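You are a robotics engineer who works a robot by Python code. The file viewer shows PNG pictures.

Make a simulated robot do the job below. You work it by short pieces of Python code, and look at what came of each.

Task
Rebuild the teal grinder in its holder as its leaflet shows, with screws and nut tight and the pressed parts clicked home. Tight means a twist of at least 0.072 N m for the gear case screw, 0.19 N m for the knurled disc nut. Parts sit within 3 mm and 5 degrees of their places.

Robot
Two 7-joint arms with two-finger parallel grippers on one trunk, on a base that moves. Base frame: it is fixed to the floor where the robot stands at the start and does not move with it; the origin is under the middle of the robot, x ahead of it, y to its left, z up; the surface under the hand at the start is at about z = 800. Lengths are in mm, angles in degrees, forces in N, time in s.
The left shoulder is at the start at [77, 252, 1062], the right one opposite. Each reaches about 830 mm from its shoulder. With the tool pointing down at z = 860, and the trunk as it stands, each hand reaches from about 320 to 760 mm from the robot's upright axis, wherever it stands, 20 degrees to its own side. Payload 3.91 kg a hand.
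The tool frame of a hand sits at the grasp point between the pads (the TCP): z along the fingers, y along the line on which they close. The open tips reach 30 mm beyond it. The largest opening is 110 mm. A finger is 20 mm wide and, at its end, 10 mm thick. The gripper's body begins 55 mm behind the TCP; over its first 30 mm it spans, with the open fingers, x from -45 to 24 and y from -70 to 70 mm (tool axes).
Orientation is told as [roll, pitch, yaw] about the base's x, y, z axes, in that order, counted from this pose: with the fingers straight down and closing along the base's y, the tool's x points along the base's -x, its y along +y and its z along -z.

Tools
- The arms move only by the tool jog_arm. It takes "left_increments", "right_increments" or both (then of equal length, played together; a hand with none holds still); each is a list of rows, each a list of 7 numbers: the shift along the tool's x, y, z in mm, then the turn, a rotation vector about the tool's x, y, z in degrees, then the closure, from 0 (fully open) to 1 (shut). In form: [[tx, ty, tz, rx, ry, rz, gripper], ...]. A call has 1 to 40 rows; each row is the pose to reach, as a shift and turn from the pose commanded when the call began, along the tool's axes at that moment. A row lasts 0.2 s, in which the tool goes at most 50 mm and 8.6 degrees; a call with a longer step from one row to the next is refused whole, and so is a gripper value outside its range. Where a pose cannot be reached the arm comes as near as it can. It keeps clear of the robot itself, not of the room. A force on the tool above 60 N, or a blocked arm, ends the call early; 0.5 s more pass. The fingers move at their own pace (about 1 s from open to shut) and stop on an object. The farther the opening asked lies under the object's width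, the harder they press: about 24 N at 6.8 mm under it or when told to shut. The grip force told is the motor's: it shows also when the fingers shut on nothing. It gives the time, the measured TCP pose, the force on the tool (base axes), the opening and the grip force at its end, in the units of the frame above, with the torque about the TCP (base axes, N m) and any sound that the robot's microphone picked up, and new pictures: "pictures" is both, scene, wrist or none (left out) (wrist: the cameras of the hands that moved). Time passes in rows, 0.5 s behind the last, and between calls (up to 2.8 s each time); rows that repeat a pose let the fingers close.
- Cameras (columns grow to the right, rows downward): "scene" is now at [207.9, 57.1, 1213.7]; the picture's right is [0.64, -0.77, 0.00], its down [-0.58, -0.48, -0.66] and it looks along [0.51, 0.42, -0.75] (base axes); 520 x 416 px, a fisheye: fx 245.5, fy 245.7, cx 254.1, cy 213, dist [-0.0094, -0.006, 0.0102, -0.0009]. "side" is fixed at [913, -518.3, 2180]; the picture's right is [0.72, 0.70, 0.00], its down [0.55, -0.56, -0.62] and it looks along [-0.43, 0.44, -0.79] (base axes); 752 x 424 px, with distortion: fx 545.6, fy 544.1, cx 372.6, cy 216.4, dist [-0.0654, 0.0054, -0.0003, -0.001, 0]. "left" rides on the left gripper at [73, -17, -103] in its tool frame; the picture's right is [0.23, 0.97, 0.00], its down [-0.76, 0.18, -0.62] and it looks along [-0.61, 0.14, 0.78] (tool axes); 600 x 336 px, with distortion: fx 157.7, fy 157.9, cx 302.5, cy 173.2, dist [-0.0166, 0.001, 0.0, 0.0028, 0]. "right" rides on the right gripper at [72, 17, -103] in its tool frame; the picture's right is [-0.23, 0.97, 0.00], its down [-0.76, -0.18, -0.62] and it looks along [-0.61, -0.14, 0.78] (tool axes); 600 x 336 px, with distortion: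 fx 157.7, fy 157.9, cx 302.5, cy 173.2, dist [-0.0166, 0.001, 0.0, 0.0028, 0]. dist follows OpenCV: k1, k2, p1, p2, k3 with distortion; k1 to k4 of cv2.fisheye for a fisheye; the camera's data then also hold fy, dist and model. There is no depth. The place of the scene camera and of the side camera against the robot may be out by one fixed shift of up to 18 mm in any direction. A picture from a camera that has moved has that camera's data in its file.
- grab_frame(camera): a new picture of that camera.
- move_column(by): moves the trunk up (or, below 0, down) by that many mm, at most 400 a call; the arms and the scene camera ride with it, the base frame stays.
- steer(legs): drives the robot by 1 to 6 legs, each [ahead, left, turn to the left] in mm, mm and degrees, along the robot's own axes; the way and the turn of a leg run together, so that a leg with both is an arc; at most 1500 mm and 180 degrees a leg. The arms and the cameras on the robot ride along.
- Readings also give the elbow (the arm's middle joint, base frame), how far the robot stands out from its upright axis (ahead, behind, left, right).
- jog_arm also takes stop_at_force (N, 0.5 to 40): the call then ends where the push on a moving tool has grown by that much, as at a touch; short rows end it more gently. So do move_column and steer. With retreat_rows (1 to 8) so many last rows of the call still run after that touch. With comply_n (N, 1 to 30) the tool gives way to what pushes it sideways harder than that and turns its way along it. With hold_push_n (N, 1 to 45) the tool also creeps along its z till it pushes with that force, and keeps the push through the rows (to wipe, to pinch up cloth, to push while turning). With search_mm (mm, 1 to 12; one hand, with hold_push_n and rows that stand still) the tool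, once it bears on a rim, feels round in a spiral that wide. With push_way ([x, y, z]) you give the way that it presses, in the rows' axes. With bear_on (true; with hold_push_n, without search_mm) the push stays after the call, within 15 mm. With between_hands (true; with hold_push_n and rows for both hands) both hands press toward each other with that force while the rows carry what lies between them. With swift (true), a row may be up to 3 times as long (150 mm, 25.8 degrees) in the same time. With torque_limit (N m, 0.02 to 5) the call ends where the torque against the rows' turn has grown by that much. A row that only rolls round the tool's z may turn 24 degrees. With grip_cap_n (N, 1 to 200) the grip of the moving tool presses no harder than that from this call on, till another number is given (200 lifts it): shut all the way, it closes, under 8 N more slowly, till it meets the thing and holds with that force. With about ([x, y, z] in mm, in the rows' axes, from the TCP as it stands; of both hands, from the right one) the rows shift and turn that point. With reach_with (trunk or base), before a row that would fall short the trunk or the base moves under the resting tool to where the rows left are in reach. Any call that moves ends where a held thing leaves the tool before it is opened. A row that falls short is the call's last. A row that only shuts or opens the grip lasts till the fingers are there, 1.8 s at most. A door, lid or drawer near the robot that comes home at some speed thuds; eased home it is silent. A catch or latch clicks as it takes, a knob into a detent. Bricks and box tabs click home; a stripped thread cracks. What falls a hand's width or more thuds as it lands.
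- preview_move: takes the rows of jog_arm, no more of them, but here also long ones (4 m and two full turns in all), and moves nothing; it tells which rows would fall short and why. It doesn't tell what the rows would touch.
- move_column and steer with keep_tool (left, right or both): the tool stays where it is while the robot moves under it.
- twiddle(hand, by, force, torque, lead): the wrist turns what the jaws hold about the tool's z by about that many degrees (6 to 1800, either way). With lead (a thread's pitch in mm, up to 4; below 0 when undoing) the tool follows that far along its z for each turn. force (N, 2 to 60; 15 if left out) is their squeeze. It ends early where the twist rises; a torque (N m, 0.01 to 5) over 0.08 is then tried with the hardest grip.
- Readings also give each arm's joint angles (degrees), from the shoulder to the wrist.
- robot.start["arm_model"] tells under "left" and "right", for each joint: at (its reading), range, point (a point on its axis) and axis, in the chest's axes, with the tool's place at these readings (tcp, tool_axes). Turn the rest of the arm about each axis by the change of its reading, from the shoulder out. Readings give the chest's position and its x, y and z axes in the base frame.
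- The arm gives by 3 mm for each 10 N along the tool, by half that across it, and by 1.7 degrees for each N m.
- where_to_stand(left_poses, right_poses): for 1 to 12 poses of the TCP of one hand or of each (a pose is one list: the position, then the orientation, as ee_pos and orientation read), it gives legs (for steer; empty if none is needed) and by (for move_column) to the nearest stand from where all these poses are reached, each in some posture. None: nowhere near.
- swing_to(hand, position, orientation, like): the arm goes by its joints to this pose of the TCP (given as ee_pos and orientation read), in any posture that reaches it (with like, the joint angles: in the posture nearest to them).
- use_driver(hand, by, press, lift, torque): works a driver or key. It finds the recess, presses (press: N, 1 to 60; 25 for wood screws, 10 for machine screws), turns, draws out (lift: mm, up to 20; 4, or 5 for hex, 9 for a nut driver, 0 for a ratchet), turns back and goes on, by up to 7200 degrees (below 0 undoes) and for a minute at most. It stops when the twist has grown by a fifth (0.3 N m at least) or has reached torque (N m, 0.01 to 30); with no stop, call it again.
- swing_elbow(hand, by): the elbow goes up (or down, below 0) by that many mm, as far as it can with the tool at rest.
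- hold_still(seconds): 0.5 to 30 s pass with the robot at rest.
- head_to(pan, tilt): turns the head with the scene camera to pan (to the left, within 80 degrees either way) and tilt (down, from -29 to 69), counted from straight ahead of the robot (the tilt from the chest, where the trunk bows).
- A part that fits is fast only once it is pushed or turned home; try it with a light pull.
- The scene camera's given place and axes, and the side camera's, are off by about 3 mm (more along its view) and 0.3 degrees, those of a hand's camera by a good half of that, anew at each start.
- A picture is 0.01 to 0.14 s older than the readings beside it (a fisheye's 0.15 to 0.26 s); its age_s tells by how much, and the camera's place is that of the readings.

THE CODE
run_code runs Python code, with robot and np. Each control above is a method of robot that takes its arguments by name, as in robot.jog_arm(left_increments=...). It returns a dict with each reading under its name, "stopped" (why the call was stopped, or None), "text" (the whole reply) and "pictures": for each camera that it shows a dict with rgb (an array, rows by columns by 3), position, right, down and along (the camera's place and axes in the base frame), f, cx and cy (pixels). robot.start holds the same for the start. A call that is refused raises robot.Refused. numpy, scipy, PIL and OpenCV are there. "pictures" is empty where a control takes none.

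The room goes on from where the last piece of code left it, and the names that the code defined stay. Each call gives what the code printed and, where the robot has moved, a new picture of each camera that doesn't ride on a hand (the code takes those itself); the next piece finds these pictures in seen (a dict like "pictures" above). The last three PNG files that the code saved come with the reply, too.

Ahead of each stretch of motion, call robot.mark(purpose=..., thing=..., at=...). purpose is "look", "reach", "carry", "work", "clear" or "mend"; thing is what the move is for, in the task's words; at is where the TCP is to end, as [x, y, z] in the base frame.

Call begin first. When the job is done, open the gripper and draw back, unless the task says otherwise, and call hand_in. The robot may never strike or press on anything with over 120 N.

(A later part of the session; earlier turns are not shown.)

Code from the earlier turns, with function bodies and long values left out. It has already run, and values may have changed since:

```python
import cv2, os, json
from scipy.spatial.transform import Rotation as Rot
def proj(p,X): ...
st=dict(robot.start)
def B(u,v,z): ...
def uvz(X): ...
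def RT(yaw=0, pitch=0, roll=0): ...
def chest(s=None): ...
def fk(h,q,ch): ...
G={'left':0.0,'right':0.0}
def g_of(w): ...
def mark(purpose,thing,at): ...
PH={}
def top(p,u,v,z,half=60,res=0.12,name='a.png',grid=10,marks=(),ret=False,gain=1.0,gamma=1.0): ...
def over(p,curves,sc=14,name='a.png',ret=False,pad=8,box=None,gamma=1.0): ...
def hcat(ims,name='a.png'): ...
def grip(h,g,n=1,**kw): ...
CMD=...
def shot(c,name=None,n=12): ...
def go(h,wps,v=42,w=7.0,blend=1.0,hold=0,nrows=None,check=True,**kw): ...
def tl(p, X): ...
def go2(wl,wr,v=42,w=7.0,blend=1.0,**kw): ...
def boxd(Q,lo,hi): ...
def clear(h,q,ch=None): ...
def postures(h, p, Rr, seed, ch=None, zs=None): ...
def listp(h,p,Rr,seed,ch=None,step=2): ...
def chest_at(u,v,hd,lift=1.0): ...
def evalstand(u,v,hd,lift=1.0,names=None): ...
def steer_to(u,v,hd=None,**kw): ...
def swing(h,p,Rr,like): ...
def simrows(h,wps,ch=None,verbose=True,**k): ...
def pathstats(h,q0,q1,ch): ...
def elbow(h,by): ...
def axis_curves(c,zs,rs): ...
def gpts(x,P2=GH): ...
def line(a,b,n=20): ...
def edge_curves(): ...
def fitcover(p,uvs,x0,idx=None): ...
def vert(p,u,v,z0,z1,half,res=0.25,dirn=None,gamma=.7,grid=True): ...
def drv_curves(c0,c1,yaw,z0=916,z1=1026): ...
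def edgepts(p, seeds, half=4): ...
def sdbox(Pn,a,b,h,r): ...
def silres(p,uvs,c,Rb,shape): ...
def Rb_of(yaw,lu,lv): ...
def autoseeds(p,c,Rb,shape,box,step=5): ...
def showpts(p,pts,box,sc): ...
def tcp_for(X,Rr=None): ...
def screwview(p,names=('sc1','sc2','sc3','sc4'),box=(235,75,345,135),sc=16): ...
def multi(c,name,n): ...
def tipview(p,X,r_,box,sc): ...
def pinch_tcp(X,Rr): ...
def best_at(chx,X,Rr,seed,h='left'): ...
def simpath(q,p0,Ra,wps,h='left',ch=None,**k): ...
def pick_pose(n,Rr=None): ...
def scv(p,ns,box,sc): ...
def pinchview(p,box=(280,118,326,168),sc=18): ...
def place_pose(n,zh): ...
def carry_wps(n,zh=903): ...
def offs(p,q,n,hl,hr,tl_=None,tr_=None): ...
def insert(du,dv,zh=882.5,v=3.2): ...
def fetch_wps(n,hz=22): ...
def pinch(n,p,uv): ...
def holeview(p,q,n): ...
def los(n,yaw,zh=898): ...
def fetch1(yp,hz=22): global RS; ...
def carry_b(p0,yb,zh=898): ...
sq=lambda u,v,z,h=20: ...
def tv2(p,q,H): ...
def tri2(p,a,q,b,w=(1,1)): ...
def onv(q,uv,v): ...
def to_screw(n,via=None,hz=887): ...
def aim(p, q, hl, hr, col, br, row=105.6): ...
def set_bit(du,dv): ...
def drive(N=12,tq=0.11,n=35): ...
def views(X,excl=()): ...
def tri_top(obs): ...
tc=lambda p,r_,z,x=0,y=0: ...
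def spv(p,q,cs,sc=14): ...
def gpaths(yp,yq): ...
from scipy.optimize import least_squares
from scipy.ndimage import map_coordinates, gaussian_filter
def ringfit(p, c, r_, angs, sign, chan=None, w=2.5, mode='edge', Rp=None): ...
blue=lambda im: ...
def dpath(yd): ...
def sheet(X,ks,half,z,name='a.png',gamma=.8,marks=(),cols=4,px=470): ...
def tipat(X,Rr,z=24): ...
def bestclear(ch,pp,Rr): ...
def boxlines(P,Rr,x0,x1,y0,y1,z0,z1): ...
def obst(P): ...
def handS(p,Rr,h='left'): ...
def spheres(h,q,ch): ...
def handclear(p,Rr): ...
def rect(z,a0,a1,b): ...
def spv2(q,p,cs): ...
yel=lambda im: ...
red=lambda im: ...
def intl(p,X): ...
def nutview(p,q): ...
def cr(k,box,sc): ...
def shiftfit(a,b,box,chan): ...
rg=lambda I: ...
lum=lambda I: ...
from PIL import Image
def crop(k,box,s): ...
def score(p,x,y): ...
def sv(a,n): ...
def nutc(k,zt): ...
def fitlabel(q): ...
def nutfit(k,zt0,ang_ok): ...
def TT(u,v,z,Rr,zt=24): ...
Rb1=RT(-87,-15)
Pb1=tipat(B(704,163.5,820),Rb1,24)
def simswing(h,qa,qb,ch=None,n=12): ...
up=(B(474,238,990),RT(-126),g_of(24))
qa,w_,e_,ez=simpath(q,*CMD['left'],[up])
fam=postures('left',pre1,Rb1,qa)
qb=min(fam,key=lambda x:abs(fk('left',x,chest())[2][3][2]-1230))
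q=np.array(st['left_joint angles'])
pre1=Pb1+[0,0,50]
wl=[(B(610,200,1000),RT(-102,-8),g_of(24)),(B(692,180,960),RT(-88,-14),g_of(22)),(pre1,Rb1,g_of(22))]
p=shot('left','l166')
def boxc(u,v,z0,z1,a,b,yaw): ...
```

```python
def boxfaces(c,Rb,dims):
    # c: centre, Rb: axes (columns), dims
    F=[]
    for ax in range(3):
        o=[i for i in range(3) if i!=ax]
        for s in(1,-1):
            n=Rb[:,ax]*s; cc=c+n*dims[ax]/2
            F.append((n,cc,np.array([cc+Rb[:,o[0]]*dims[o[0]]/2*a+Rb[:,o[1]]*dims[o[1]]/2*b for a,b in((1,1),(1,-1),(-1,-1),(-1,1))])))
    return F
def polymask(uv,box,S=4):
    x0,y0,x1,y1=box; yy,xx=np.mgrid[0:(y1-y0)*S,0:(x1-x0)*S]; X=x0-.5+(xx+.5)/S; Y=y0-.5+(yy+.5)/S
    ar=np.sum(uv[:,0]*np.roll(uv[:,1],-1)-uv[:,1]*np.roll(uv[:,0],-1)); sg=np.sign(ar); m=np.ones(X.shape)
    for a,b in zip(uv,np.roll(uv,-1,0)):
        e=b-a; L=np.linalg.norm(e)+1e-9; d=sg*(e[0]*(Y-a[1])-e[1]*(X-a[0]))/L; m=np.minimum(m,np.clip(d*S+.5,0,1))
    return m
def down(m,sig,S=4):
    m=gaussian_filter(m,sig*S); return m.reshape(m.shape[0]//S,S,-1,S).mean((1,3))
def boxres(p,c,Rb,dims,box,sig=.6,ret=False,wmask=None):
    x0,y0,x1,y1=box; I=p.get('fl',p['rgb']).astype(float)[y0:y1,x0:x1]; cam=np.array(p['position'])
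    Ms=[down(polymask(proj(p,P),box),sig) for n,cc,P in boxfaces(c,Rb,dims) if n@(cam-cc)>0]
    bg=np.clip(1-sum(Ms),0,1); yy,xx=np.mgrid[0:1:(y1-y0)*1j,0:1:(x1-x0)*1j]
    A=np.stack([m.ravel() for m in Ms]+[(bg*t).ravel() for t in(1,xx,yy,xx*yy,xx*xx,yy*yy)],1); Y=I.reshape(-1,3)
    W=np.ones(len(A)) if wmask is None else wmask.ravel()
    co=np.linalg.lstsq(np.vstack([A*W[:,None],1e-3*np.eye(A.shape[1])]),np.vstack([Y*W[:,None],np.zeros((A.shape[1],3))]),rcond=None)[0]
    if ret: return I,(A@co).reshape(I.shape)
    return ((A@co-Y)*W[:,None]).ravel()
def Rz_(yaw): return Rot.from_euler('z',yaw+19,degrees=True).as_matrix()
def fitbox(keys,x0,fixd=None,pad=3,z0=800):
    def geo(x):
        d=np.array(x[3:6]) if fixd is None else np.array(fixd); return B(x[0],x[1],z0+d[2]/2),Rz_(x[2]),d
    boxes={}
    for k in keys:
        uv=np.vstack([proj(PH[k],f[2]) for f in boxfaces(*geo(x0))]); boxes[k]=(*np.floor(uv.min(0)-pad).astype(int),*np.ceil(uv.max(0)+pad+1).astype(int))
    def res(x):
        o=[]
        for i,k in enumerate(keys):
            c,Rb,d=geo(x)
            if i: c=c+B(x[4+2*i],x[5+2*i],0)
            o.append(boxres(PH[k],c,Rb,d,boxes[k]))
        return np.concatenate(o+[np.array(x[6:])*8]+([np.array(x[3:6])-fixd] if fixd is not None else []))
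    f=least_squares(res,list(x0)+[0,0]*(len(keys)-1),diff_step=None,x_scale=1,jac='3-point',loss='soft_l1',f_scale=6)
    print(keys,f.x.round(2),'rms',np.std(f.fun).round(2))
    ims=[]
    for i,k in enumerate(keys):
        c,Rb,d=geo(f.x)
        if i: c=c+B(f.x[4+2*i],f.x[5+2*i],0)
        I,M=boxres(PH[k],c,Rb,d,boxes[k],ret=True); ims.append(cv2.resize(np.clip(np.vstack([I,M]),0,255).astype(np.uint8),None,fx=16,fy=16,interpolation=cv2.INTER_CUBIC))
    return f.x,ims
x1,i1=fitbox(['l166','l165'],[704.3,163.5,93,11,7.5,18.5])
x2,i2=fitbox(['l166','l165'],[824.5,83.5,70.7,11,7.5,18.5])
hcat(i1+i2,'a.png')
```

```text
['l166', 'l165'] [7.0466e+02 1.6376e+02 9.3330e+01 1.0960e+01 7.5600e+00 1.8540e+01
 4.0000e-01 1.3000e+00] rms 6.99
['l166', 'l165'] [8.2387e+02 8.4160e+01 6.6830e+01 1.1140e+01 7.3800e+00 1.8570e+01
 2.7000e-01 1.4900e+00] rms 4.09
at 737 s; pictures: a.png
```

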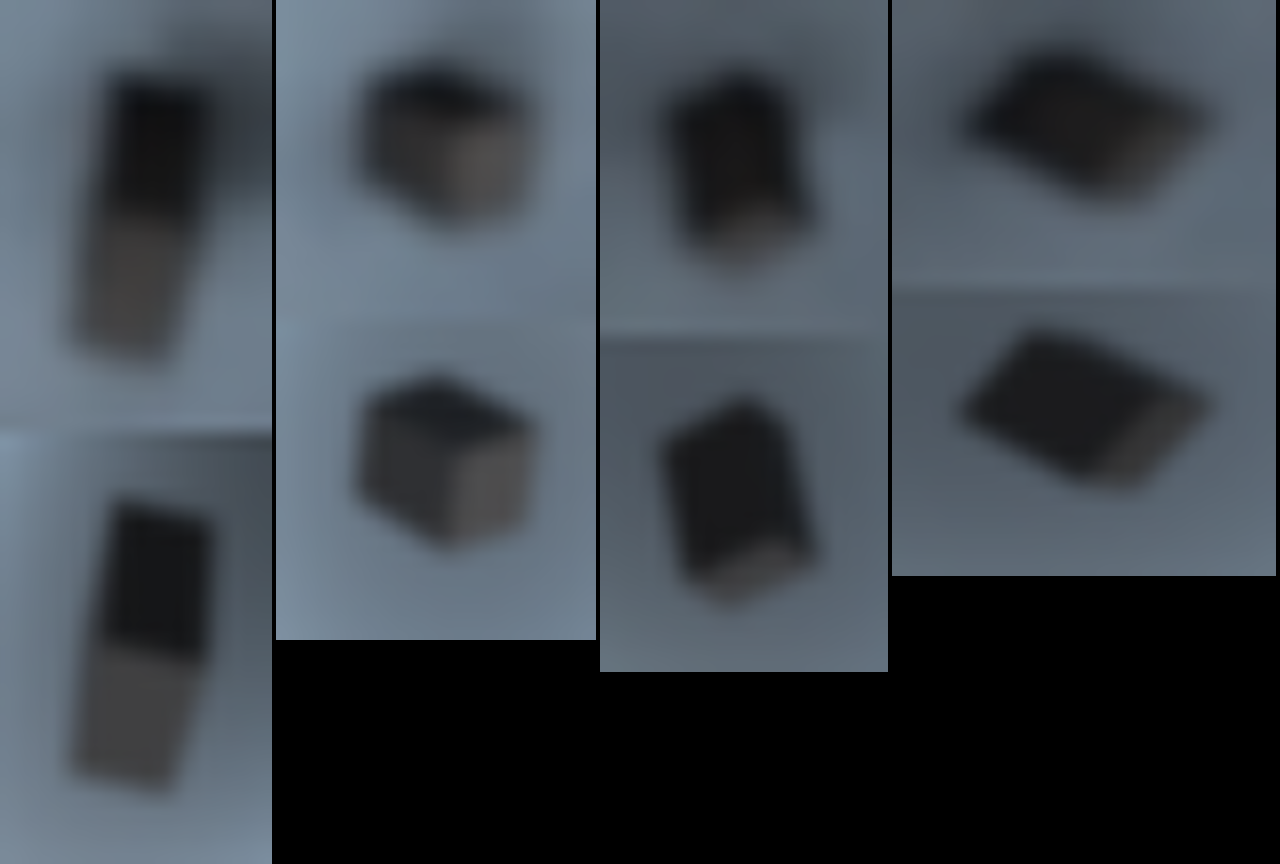

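```python
BD=np.array([11,7.5,18.5])
Rb1=RT(-86.7,-15); Pb1=tipat(B(704.7,163.8,818.5),Rb1,23)
mark('reach','brush',Pb1)
go('left',[(Pb1,Rb1,g_of(17))],v=18)
print(clear('left',st['left_joint angles']))
p=shot('left','l167')
def boxlines(c,Rb,d): return [np.vstack([f[2],f[2][:1]]) for f in boxfaces(c,Rb,d)[4:6]]
over(p,boxlines(B(704.7,163.8,809.25),Rz_(93.3),BD)+[tl(p,[[0,0,15],[0,0,45]]),tl(p,[[-10,0,30],[10,0,30]])],16,box=(280,122,326,170),gamma=.6)
```

```text
t=738.6 stopped=None left: uvz=[705.8 168.8 840.7] rpy(bench)=[  0.1 -14.9 -86.5] F=[ 0.3 -0.3  0.5] T=[-0.02, 0.03, 0.04] w=18.3 gf=0.0 q=[94.2, 23.9, -112.3, 73.5, 93.6, -48.2, -18.6] elbow=[ 585.6  464.7 1166.9]
   | left joints allow a turn about the tool's z of: [150.0, -190.0]
    err [ 1.5 -0.9 -0. ] [ 0.13 -0.05  0.23] 5 rows
[(24, 'blue', 'fore'), (33, 'orange', 'fore')]
at 739 s; pictures: scene, side, a.png
```

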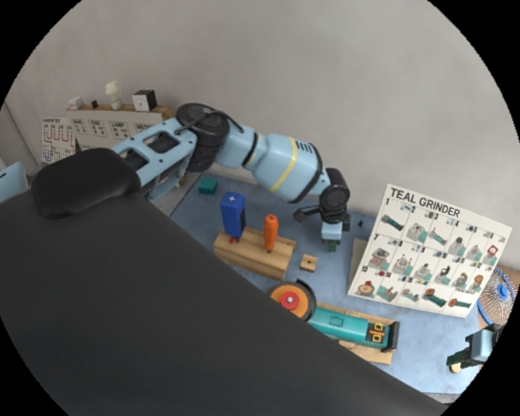

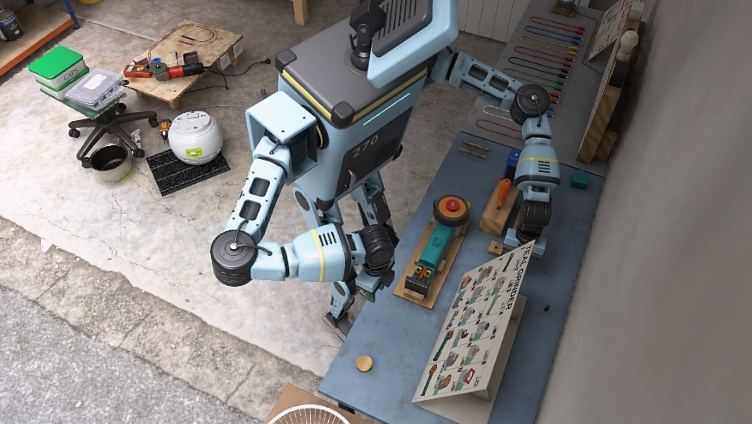

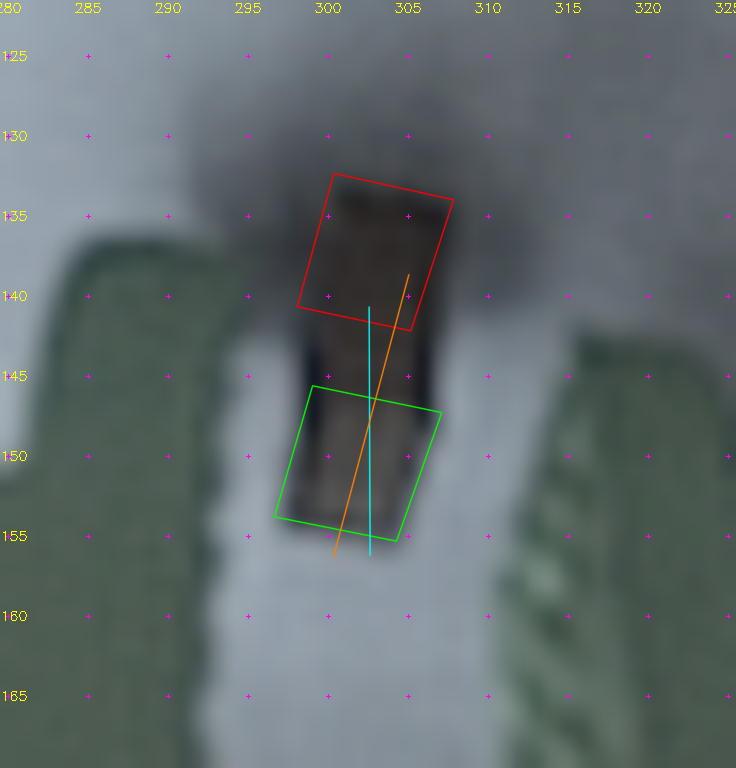

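```python
Pc=CMD['left'][0]+B(-1.0,0,0)
go('left',[(Pc,Rb1,g_of(13))],nrows=2)
grip('left',1.0,grip_cap_n=12)
p=shot('left','l168')
mark('carry','brush',B(455,22,900))
go('left',[(Pc+B(-2,3,45),Rb1,1.0)],v=25)
p2=shot('left','l169')
Rrel=Rb1.T@Rz_(93.3)
def heldbox(p,off=(0,0,0),Rrel_=None,zt=23):
    Rr_=Rrel if Rrel_ is None else Rrel_; c=np.array([0,0,zt])+np.array(off)-Rr_[:,2]*BD[2]/2
    return [tl(p,l) for l in boxlines(c,Rr_,BD)]
hcat([over(k,heldbox(k),16,box=(280,122,326,170),gamma=.6,ret=True) for k in(p,p2)],'a.png')
```

```text
t=739.5 stopped=None left: uvz=[704.5 169.4 841.5] rpy(bench)=[  0.1 -14.9 -86.5] F=[0.4 0.4 0.9] T=[-0.01, -0.03, 0.0] w=12.4 gf=0.0 q=[94.2, 24.0, -112.3, 73.9, 93.4, -48.1, -18.3] elbow=[ 583.3  465.8 1165. ]
   | left joints allow a turn about the tool's z of: [150.0, -190.0]
    err [ 0.7 -0.1  0.8] [ 0.13 -0.05  0.23] 2 rows
t=740.3 stopped=None left: uvz=[704.5 169.3 841.5] rpy(bench)=[  0.  -14.9 -86.5] F=[-0.6 -0.8  0.4] T=[0.02, 0.05, 0.03] w=7.1 gf=18.7 q=[94.2, 24.0, -112.3, 73.9, 93.4, -48.1, -18.3] elbow=[ 585.   464.3 1166.4]
   | left joints allow a turn about the tool's z of: [150.0, -190.0]
t=741.6 stopped=None left: uvz=[701.  172.4 885.2] rpy(bench)=[  0.1 -14.9 -86.5] F=[-0.3 -0.2  0.9] T=[0.02, 0.0, 0.01] w=7.1 gf=18.5 q=[99.2, 26.8, -111.8, 80.1, 94.1, -51.2, -15.6] elbow=[ 587.1  479.4 1194.4]
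   | left joints allow a turn about the tool's z of: [150.0, -190.0]
    err [-0.8 -0.1 -0.5] [ 0.13 -0.05  0.23] 4 rows
at 742 s; pictures: scene, side, a.png
```

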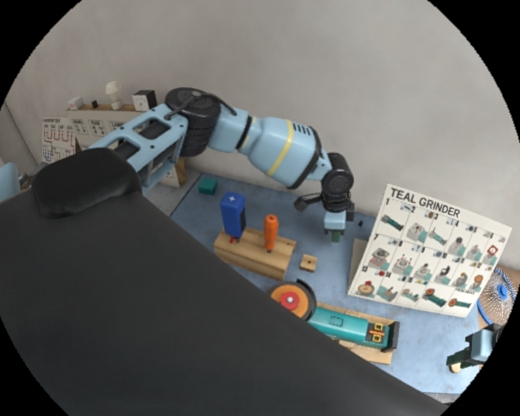

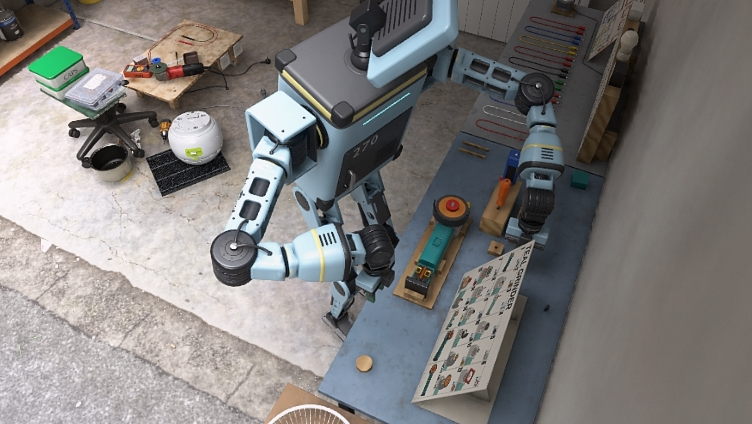

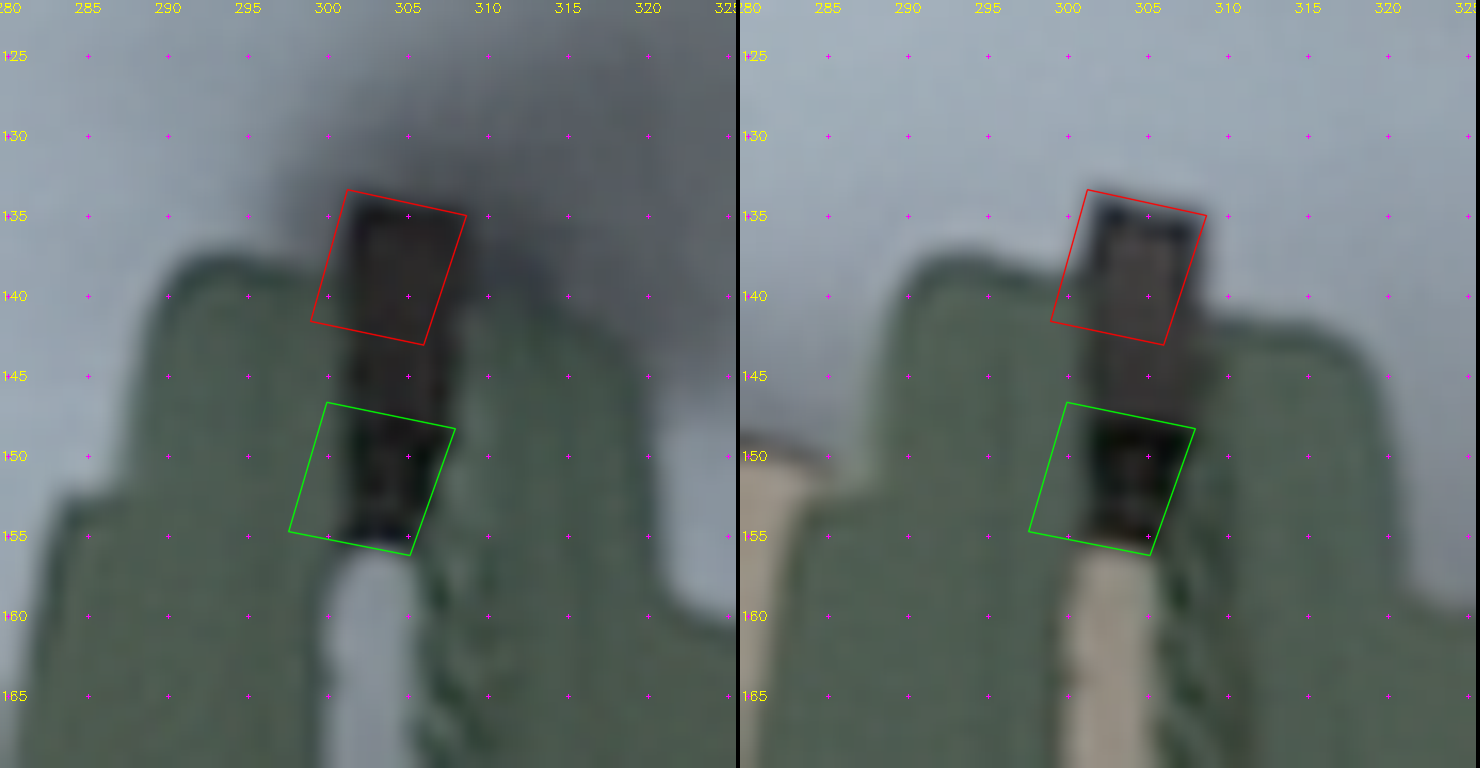

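```python
Rp1=RT(-90,-15); Pp1=tipat(B(484,16.5,861+22+18.5),Rp1,23); print(uvz(Pp1))
wl=[(B(680,190,965),RT(-88,-15),1.0),(B(580,190,1000),Rp1,1.0),(B(500,110,985),Rp1,1.0),(Pp1+B(0,8,25),Rp1,1.0),(Pp1,Rp1,1.0)]
print(simpath(np.array(st['left_joint angles']),*CMD['left'],wl))
mark('carry','brush',Pp1)
go('left',wl)
p=shot('left','l170'); Image.fromarray(p['rgb']).resize((1500,840),Image.LANCZOS).save('a.png')
hc=[boxc(u,16.5,861,861,12.5,8.5,90)[0] for u in(484,455)]
over(p,hc+heldbox(p),18,box=(250,95,335,160),gamma=.8,name='b.png')
```

```text
[484.   22.5 923.7]
(array([ 103.96576506,    3.20983101, -111.71595458,   96.88226726,
         80.05515213,  -54.84041524,   26.77721391]), (45, 'orange', 'cam', (np.float64(691.0), np.float64(181.0), np.float64(925.0))), np.float64(0.3), 1221)
t=744.4 stopped=None left: uvz=[482.6  24.2 924.2] rpy(bench)=[ -0.2 -15.1 -90. ] F=[-0.1 -0.2 -1.2] T=[-0.01, 0.02, 0.0] w=7.1 gf=19.0 q=[104.4, 3.5, -111.7, 97.8, 80.0, -54.9, 27.3] elbow=[ 570.1  345.8 1219.8]
   | left joints allow a turn about the tool's z of: [200.0, -150.0]
    err [-1.4  1.8  0.5] [-0.16  0.15 -0.05] 12 rows
at 744 s; pictures: scene, side, a.png, b.png
```

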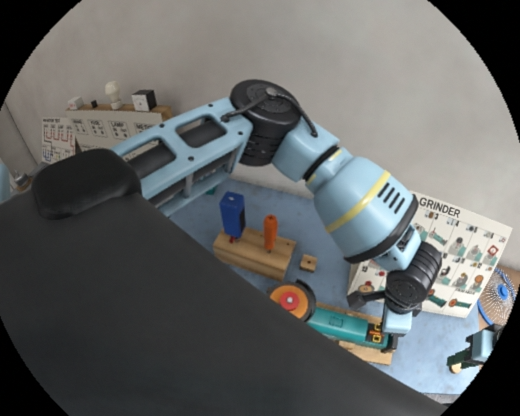

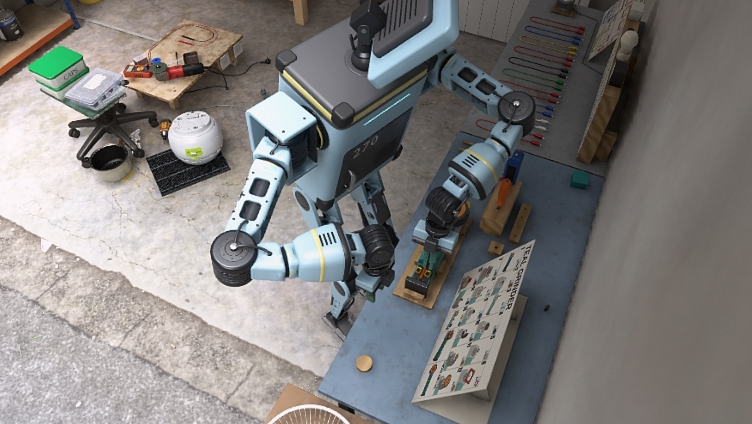

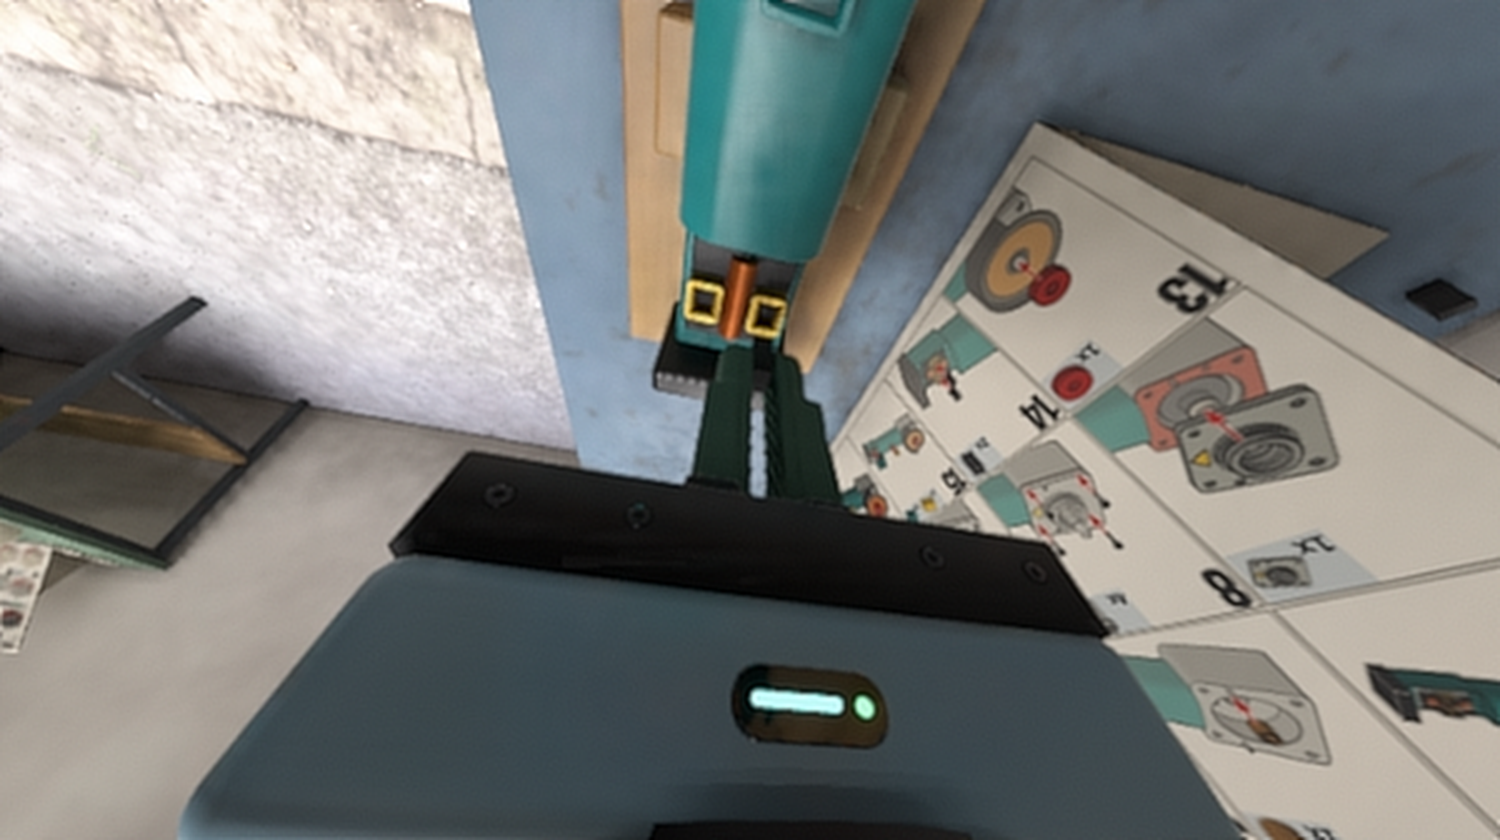

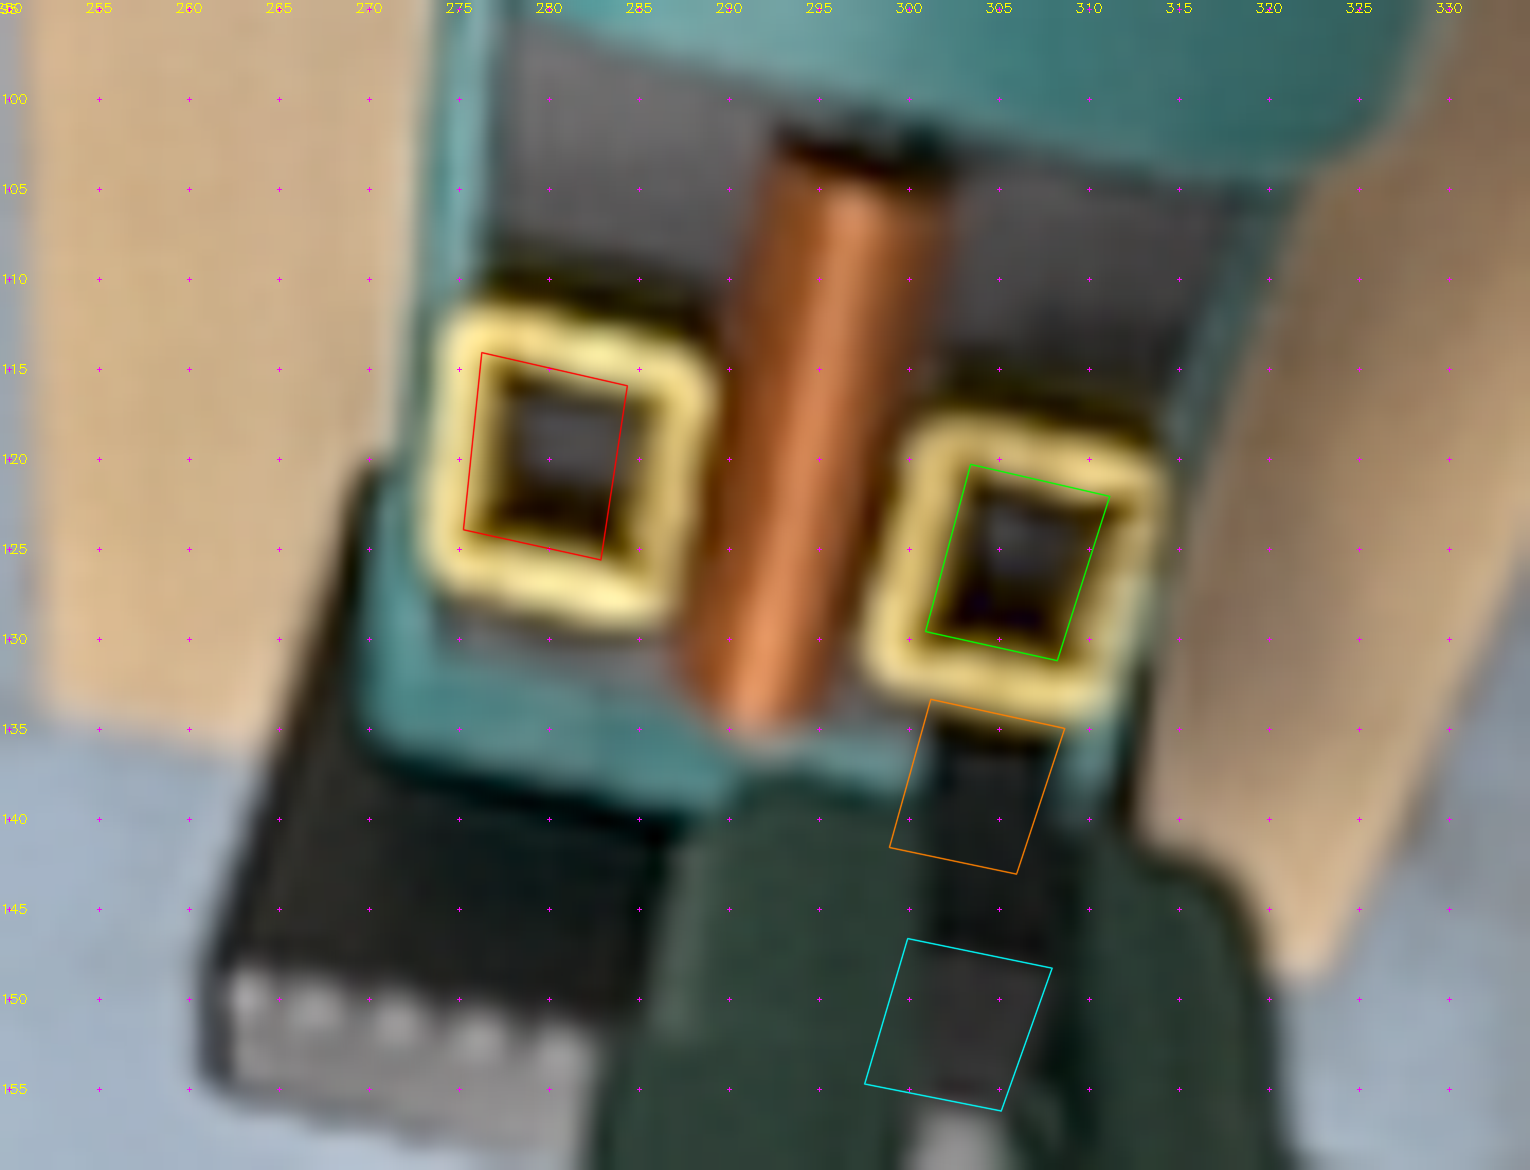

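```python
q=shot('right','r170'); p=PH['l170']
print(proj(q,B(484,16.5,861)))
def ringcen(p,X,half=(8,10)):
    t=top(p,X,14,0.1) if False else None
hc=[boxc(u,16.5,861,861,18.5,15,90)[0] for u in(484,456)]
over(q,hc+heldbox(p),14,gamma=.8,name='b.png',pad=12)
```

```text
[[425.80212104 135.09459033]]
at 744 s; pictures: b.png
```

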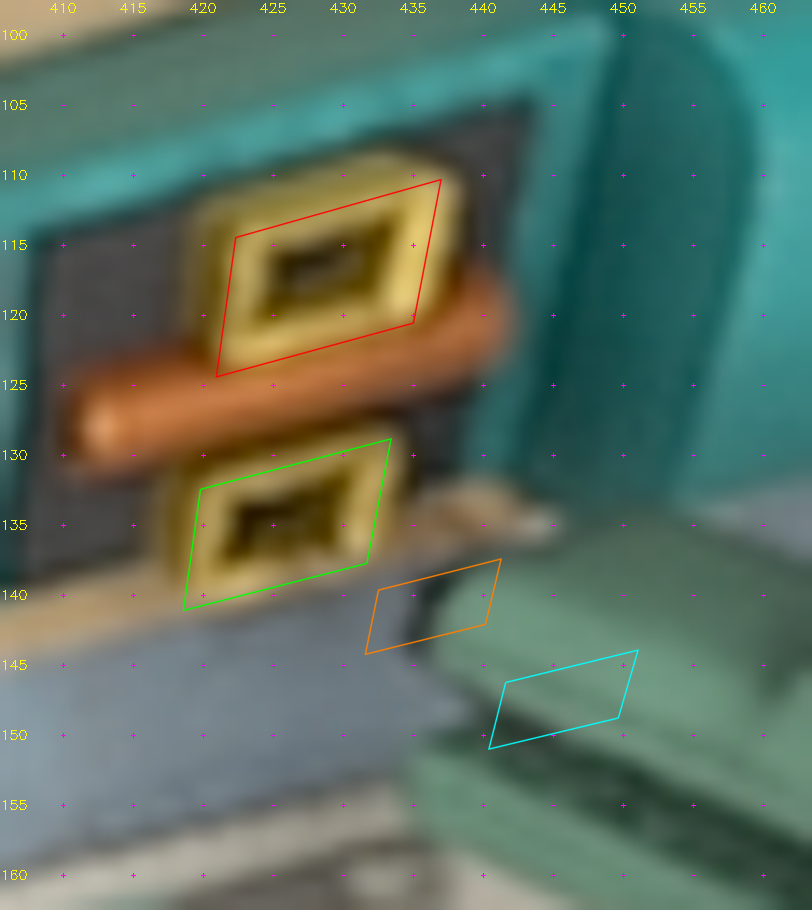

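```python
def fingers(p,w,zt=30,zb=15):
    out=[]
    for s in(1,-1):
        y0,y1=s*w/2,s*(w/2+10)
        out.append(tl(p,[[10,y0,zb],[10,y0,zt],[-10,y0,zt],[-10,y0,zb],[-10,y0,zt],[-10,y1,zt],[-10,y1,zb],[-10,y1,zt],[10,y1,zt],[10,y1,zb],[10,y1,zt],[10,y0,zt]]))
    return out
a=over(q,fingers(p,7.1)+heldbox(p),20,gamma=.8,box=(415,125,465,168),ret=True); b=crop(q,415,125,465,168,20,ret=True,gamma=.7)
hcat([a,b],'a.png')
over(PH['l169'],fingers(PH['l169'],7.1)+heldbox(PH['l169']),20,box=(280,125,328,168),gamma=.7,name='b.png')
```

```text
at 744 s; pictures: a.png, b.png
```

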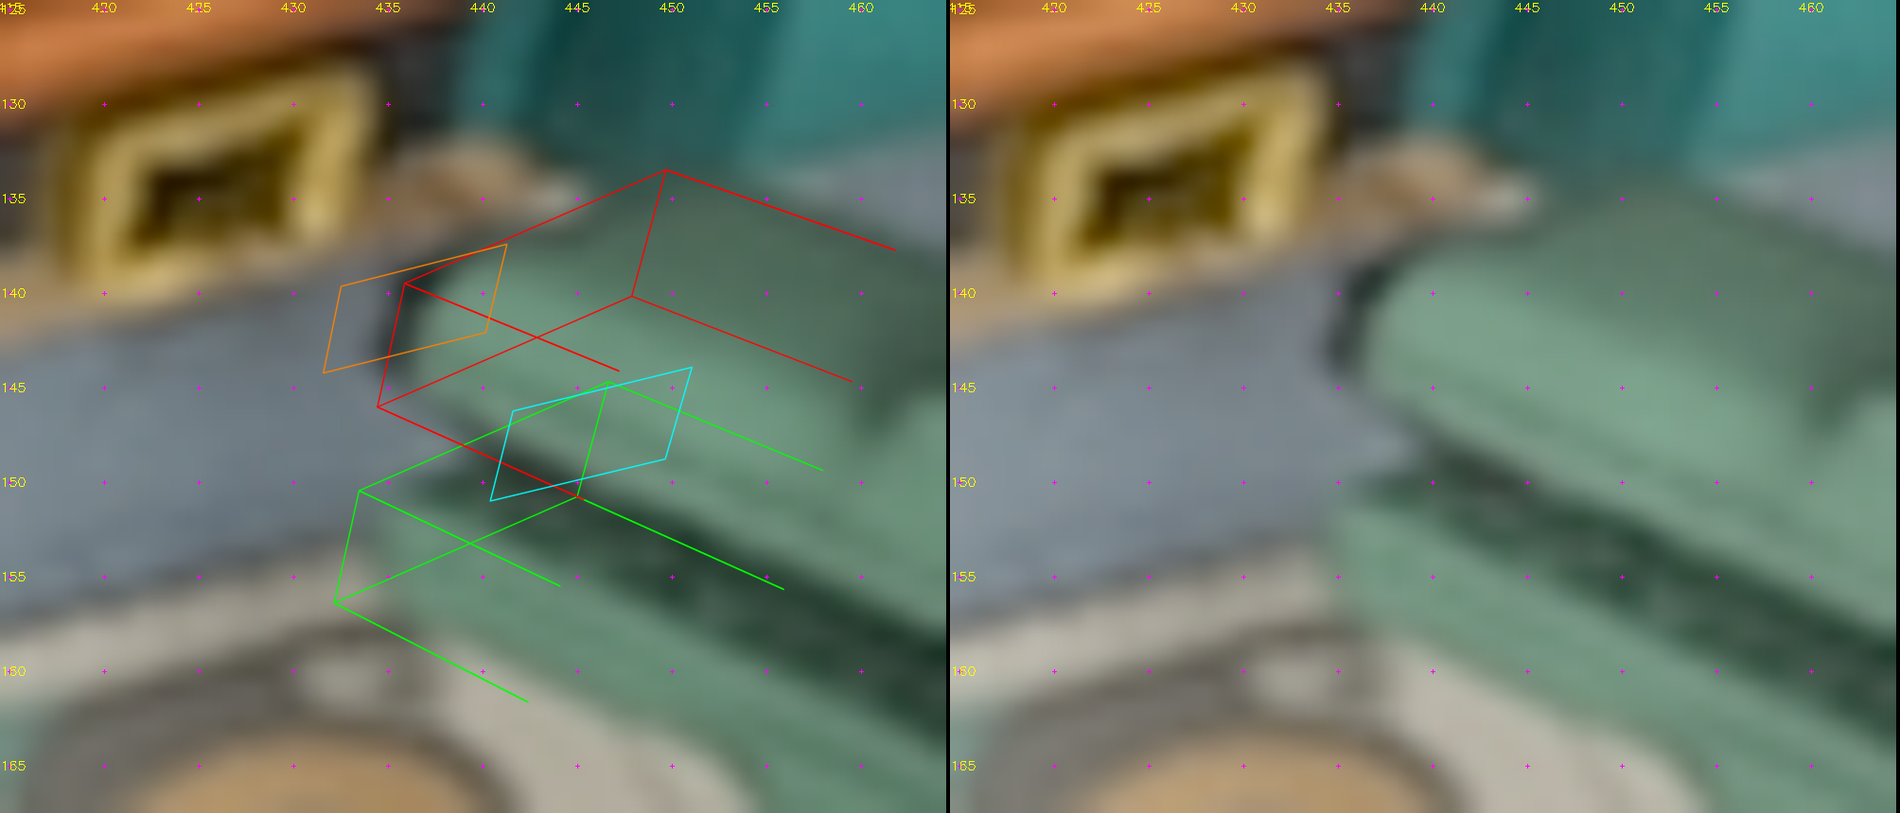

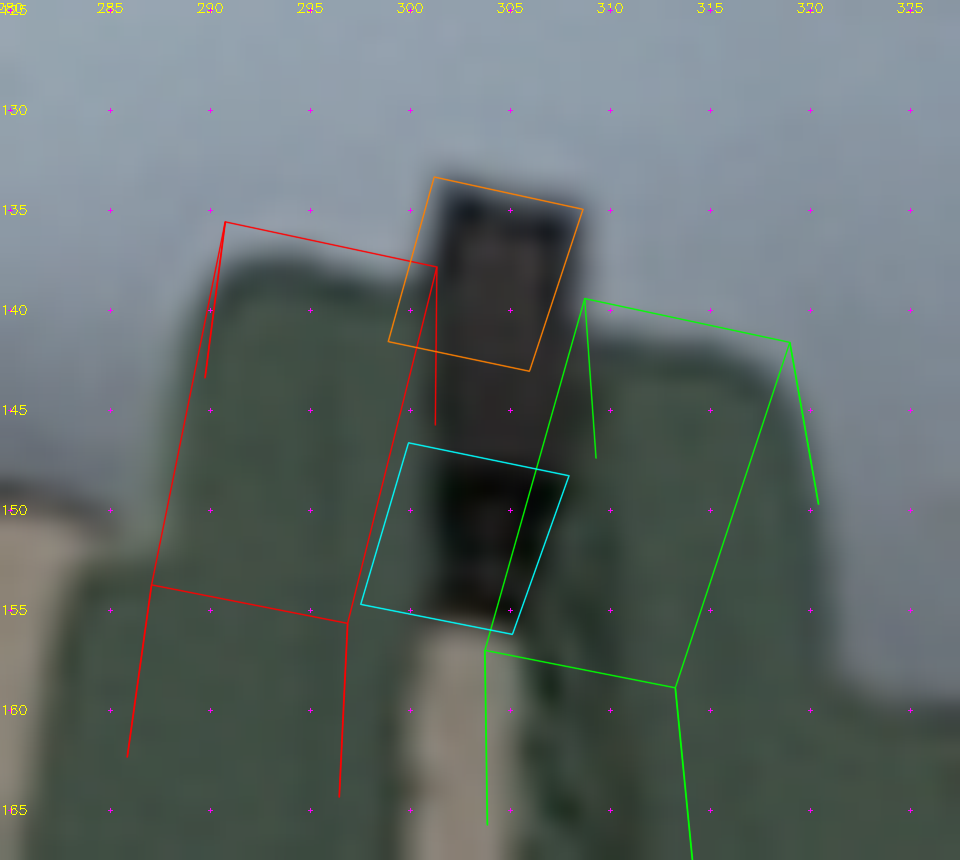

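```python
bc=tl(p,np.array([0,0,23])-Rrel[:,2]*BD[2])[0]; print('model bottom',uvz(bc),'CMD',uvz(CMD['left'][0]))
est=bc+B(0,1.3,1.8); d=B(483.9,16.0,861+4)-est; print(uvz(d))
mark('carry','brush',CMD['left'][0]+d)
go('left',[(CMD['left'][0]+d,Rp1,1.0)],v=12)
p=shot('left','l171'); q=shot('right','r171')
hc=[boxc(483.9,16.0,861,861,18.5,15,90)[0],boxc(483.9,16.0,861,861,12.5,8.5,90)[0]]
hb=heldbox(p); print(uvz(hb[1][:4].mean(0)))
hcat([over(p,hc+hb,22,gamma=.7,box=(286,120,326,160),ret=True),over(q,hc+hb,22,gamma=.7,box=(410,120,450,155),ret=True)],'a.png')
hcat([crop(p,286,120,326,160,22,gamma=.6,ret=True),crop(q,410,120,450,155,22,gamma=.6,ret=True)],'b.png')
```

```text
model bottom [482.5  17.6 883. ] CMD [483.6  23.  923.9]
[  1.4  -2.9 -19.8]
t=745.5 stopped=None left: uvz=[484.4  20.4 903.2] rpy(bench)=[ -0.2 -15.1 -90.1] F=[ 0.1 -0.4  0. ] T=[0.02, 0.01, 0.0] w=7.1 gf=18.5 q=[102.1, 2.7, -112.8, 95.3, 78.4, -53.8, 26.5] elbow=[ 568.6  342.3 1207.7]
   | left joints allow a turn about the tool's z of: [200.0, -150.0]
    err [-0.5  0.3 -0.8] [-0.16  0.15 -0.15] 4 rows
[484.1  14.3 863.1]
at 746 s; pictures: scene, side, a.png, b.png
```

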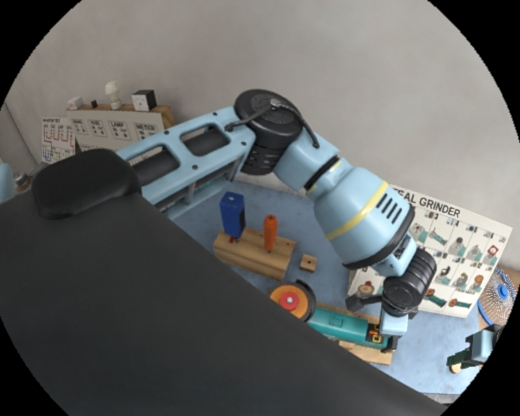

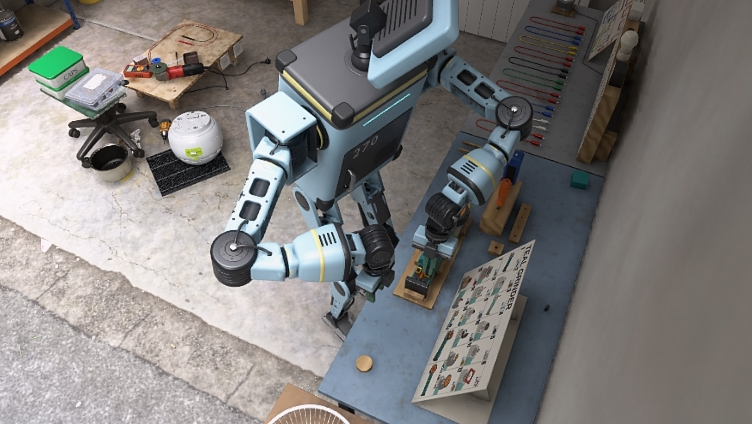

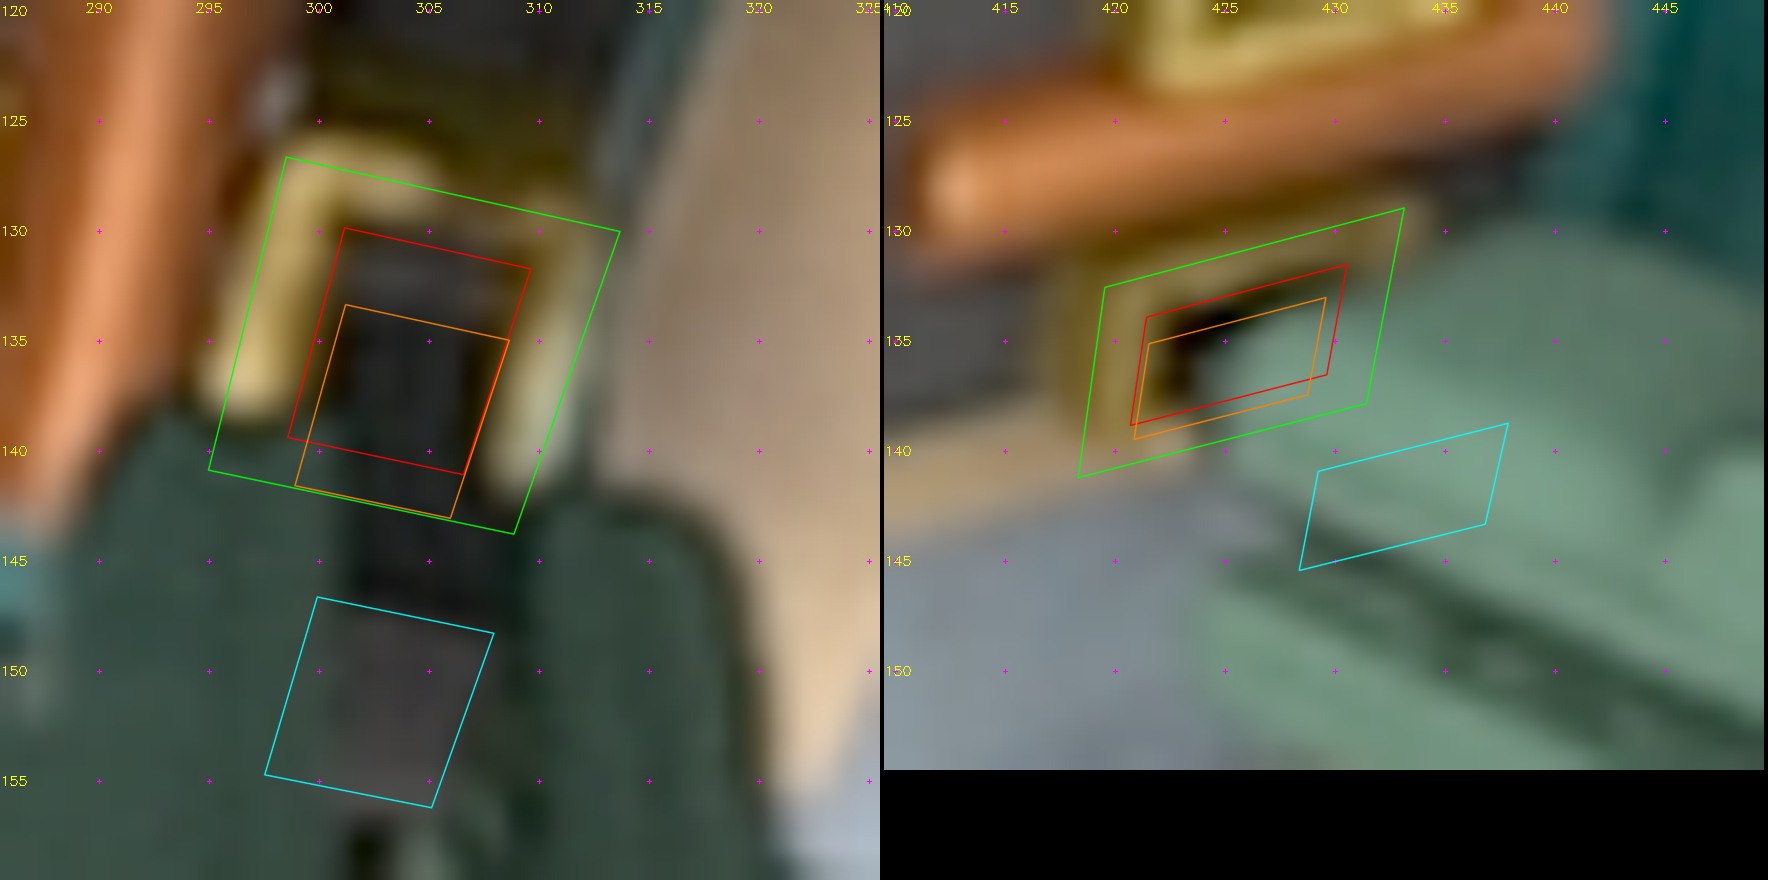

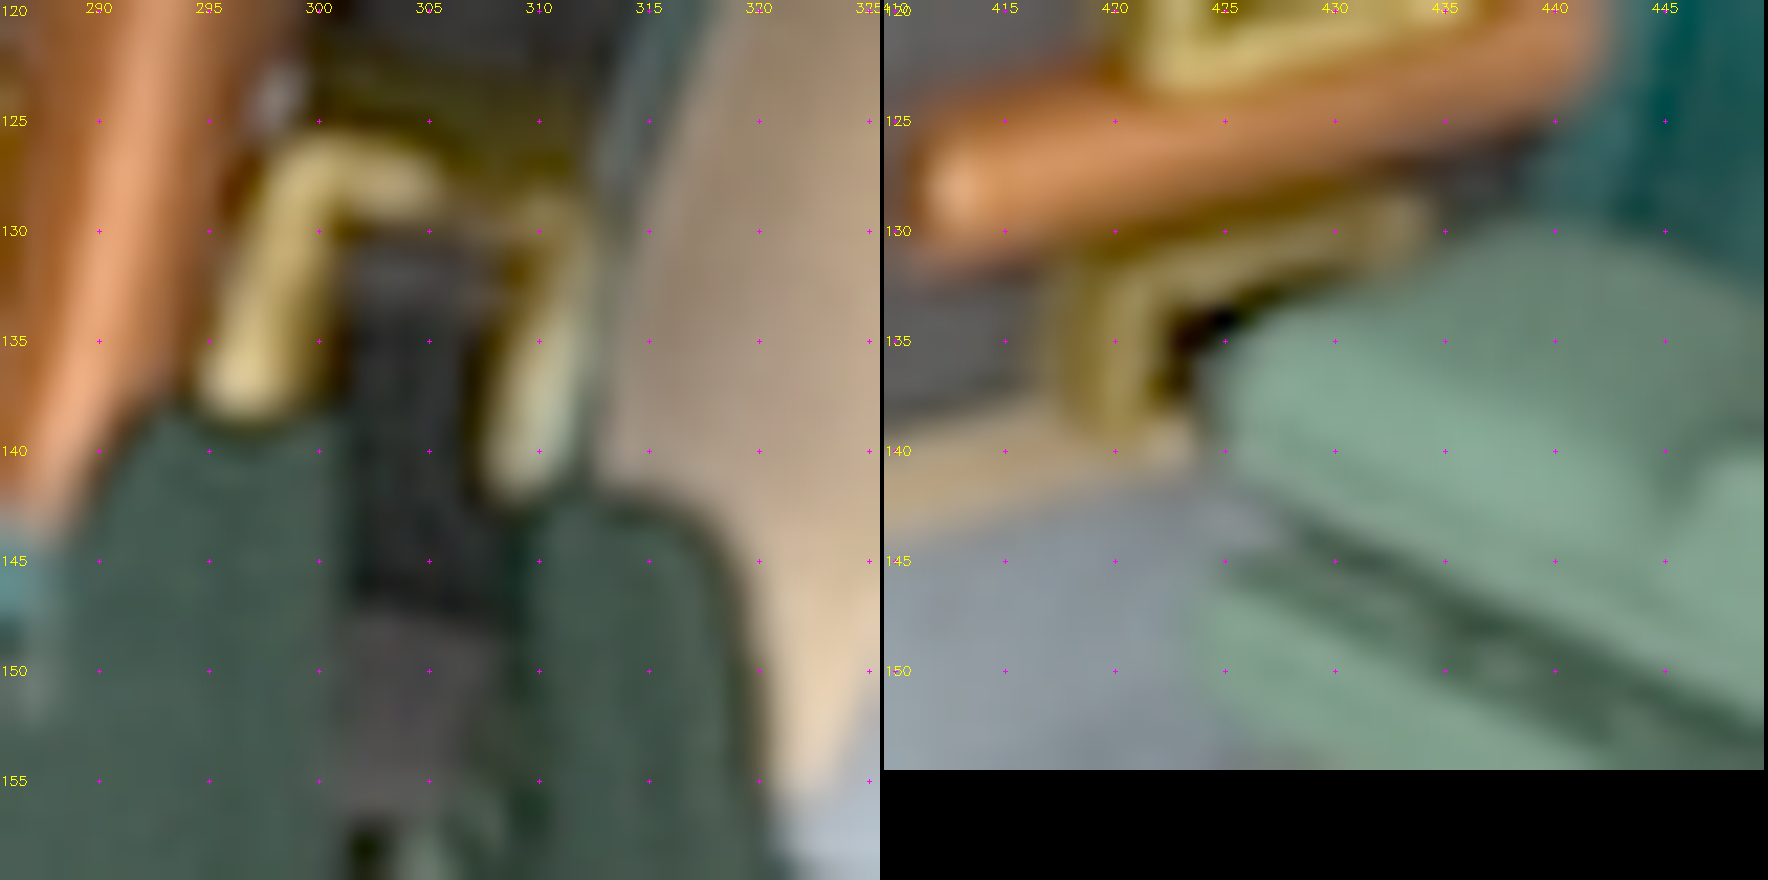

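```python
P0=CMD['left'][0]+B(-0.5,0.5,0)
mark('carry','brush',P0-[0,0,13])
go('left',[(P0-[0,0,2],Rp1,1.0),(P0-[0,0,17],Rp1,1.0)],v=2.0,blend=0,stop_at_force=2.5)
p=shot('left','l172'); q=shot('right','r172'); hb=heldbox(p); print(uvz(hb[1][:4].mean(0)))
hcat([over(p,hc+hb,22,gamma=.7,box=(286,120,326,160),ret=True),over(q,hc+hb,22,gamma=.7,box=(410,120,450,155),ret=True)],'a.png')
```

```text
t=747.9 stopped=stopped in row 10 (left hand): the force on the tool changed by as much as was asked; the commanded pose now lies on the row's line, as far along as the tool got left: uvz=[484.   20.4 892.5] rpy(bench)=[ -0.2 -15.1 -90.1] F=[ 0.6 -0.  -0.8] T=[-0.01, 0.03, 0.02] w=7.1 gf=18.7 q=[100.8, 2.4, -113.3, 94.5, 77.2, -53.2, 26.5] elbow=[ 566.7  342.3 1197.4]
   | left joints allow a turn about the tool's z of: [200.0, -190.0]
   | stopped in row 10 (left hand): the force on the tool changed by as much as was asked; the commanded pose now lies on the row's line, as far along as the tool got
    err [-0.3 -0.3  5.7] [-0.16  0.15 -0.15] 11 rows
[483.6  14.8 851.9]
at 748 s; pictures: scene, side, a.png
```

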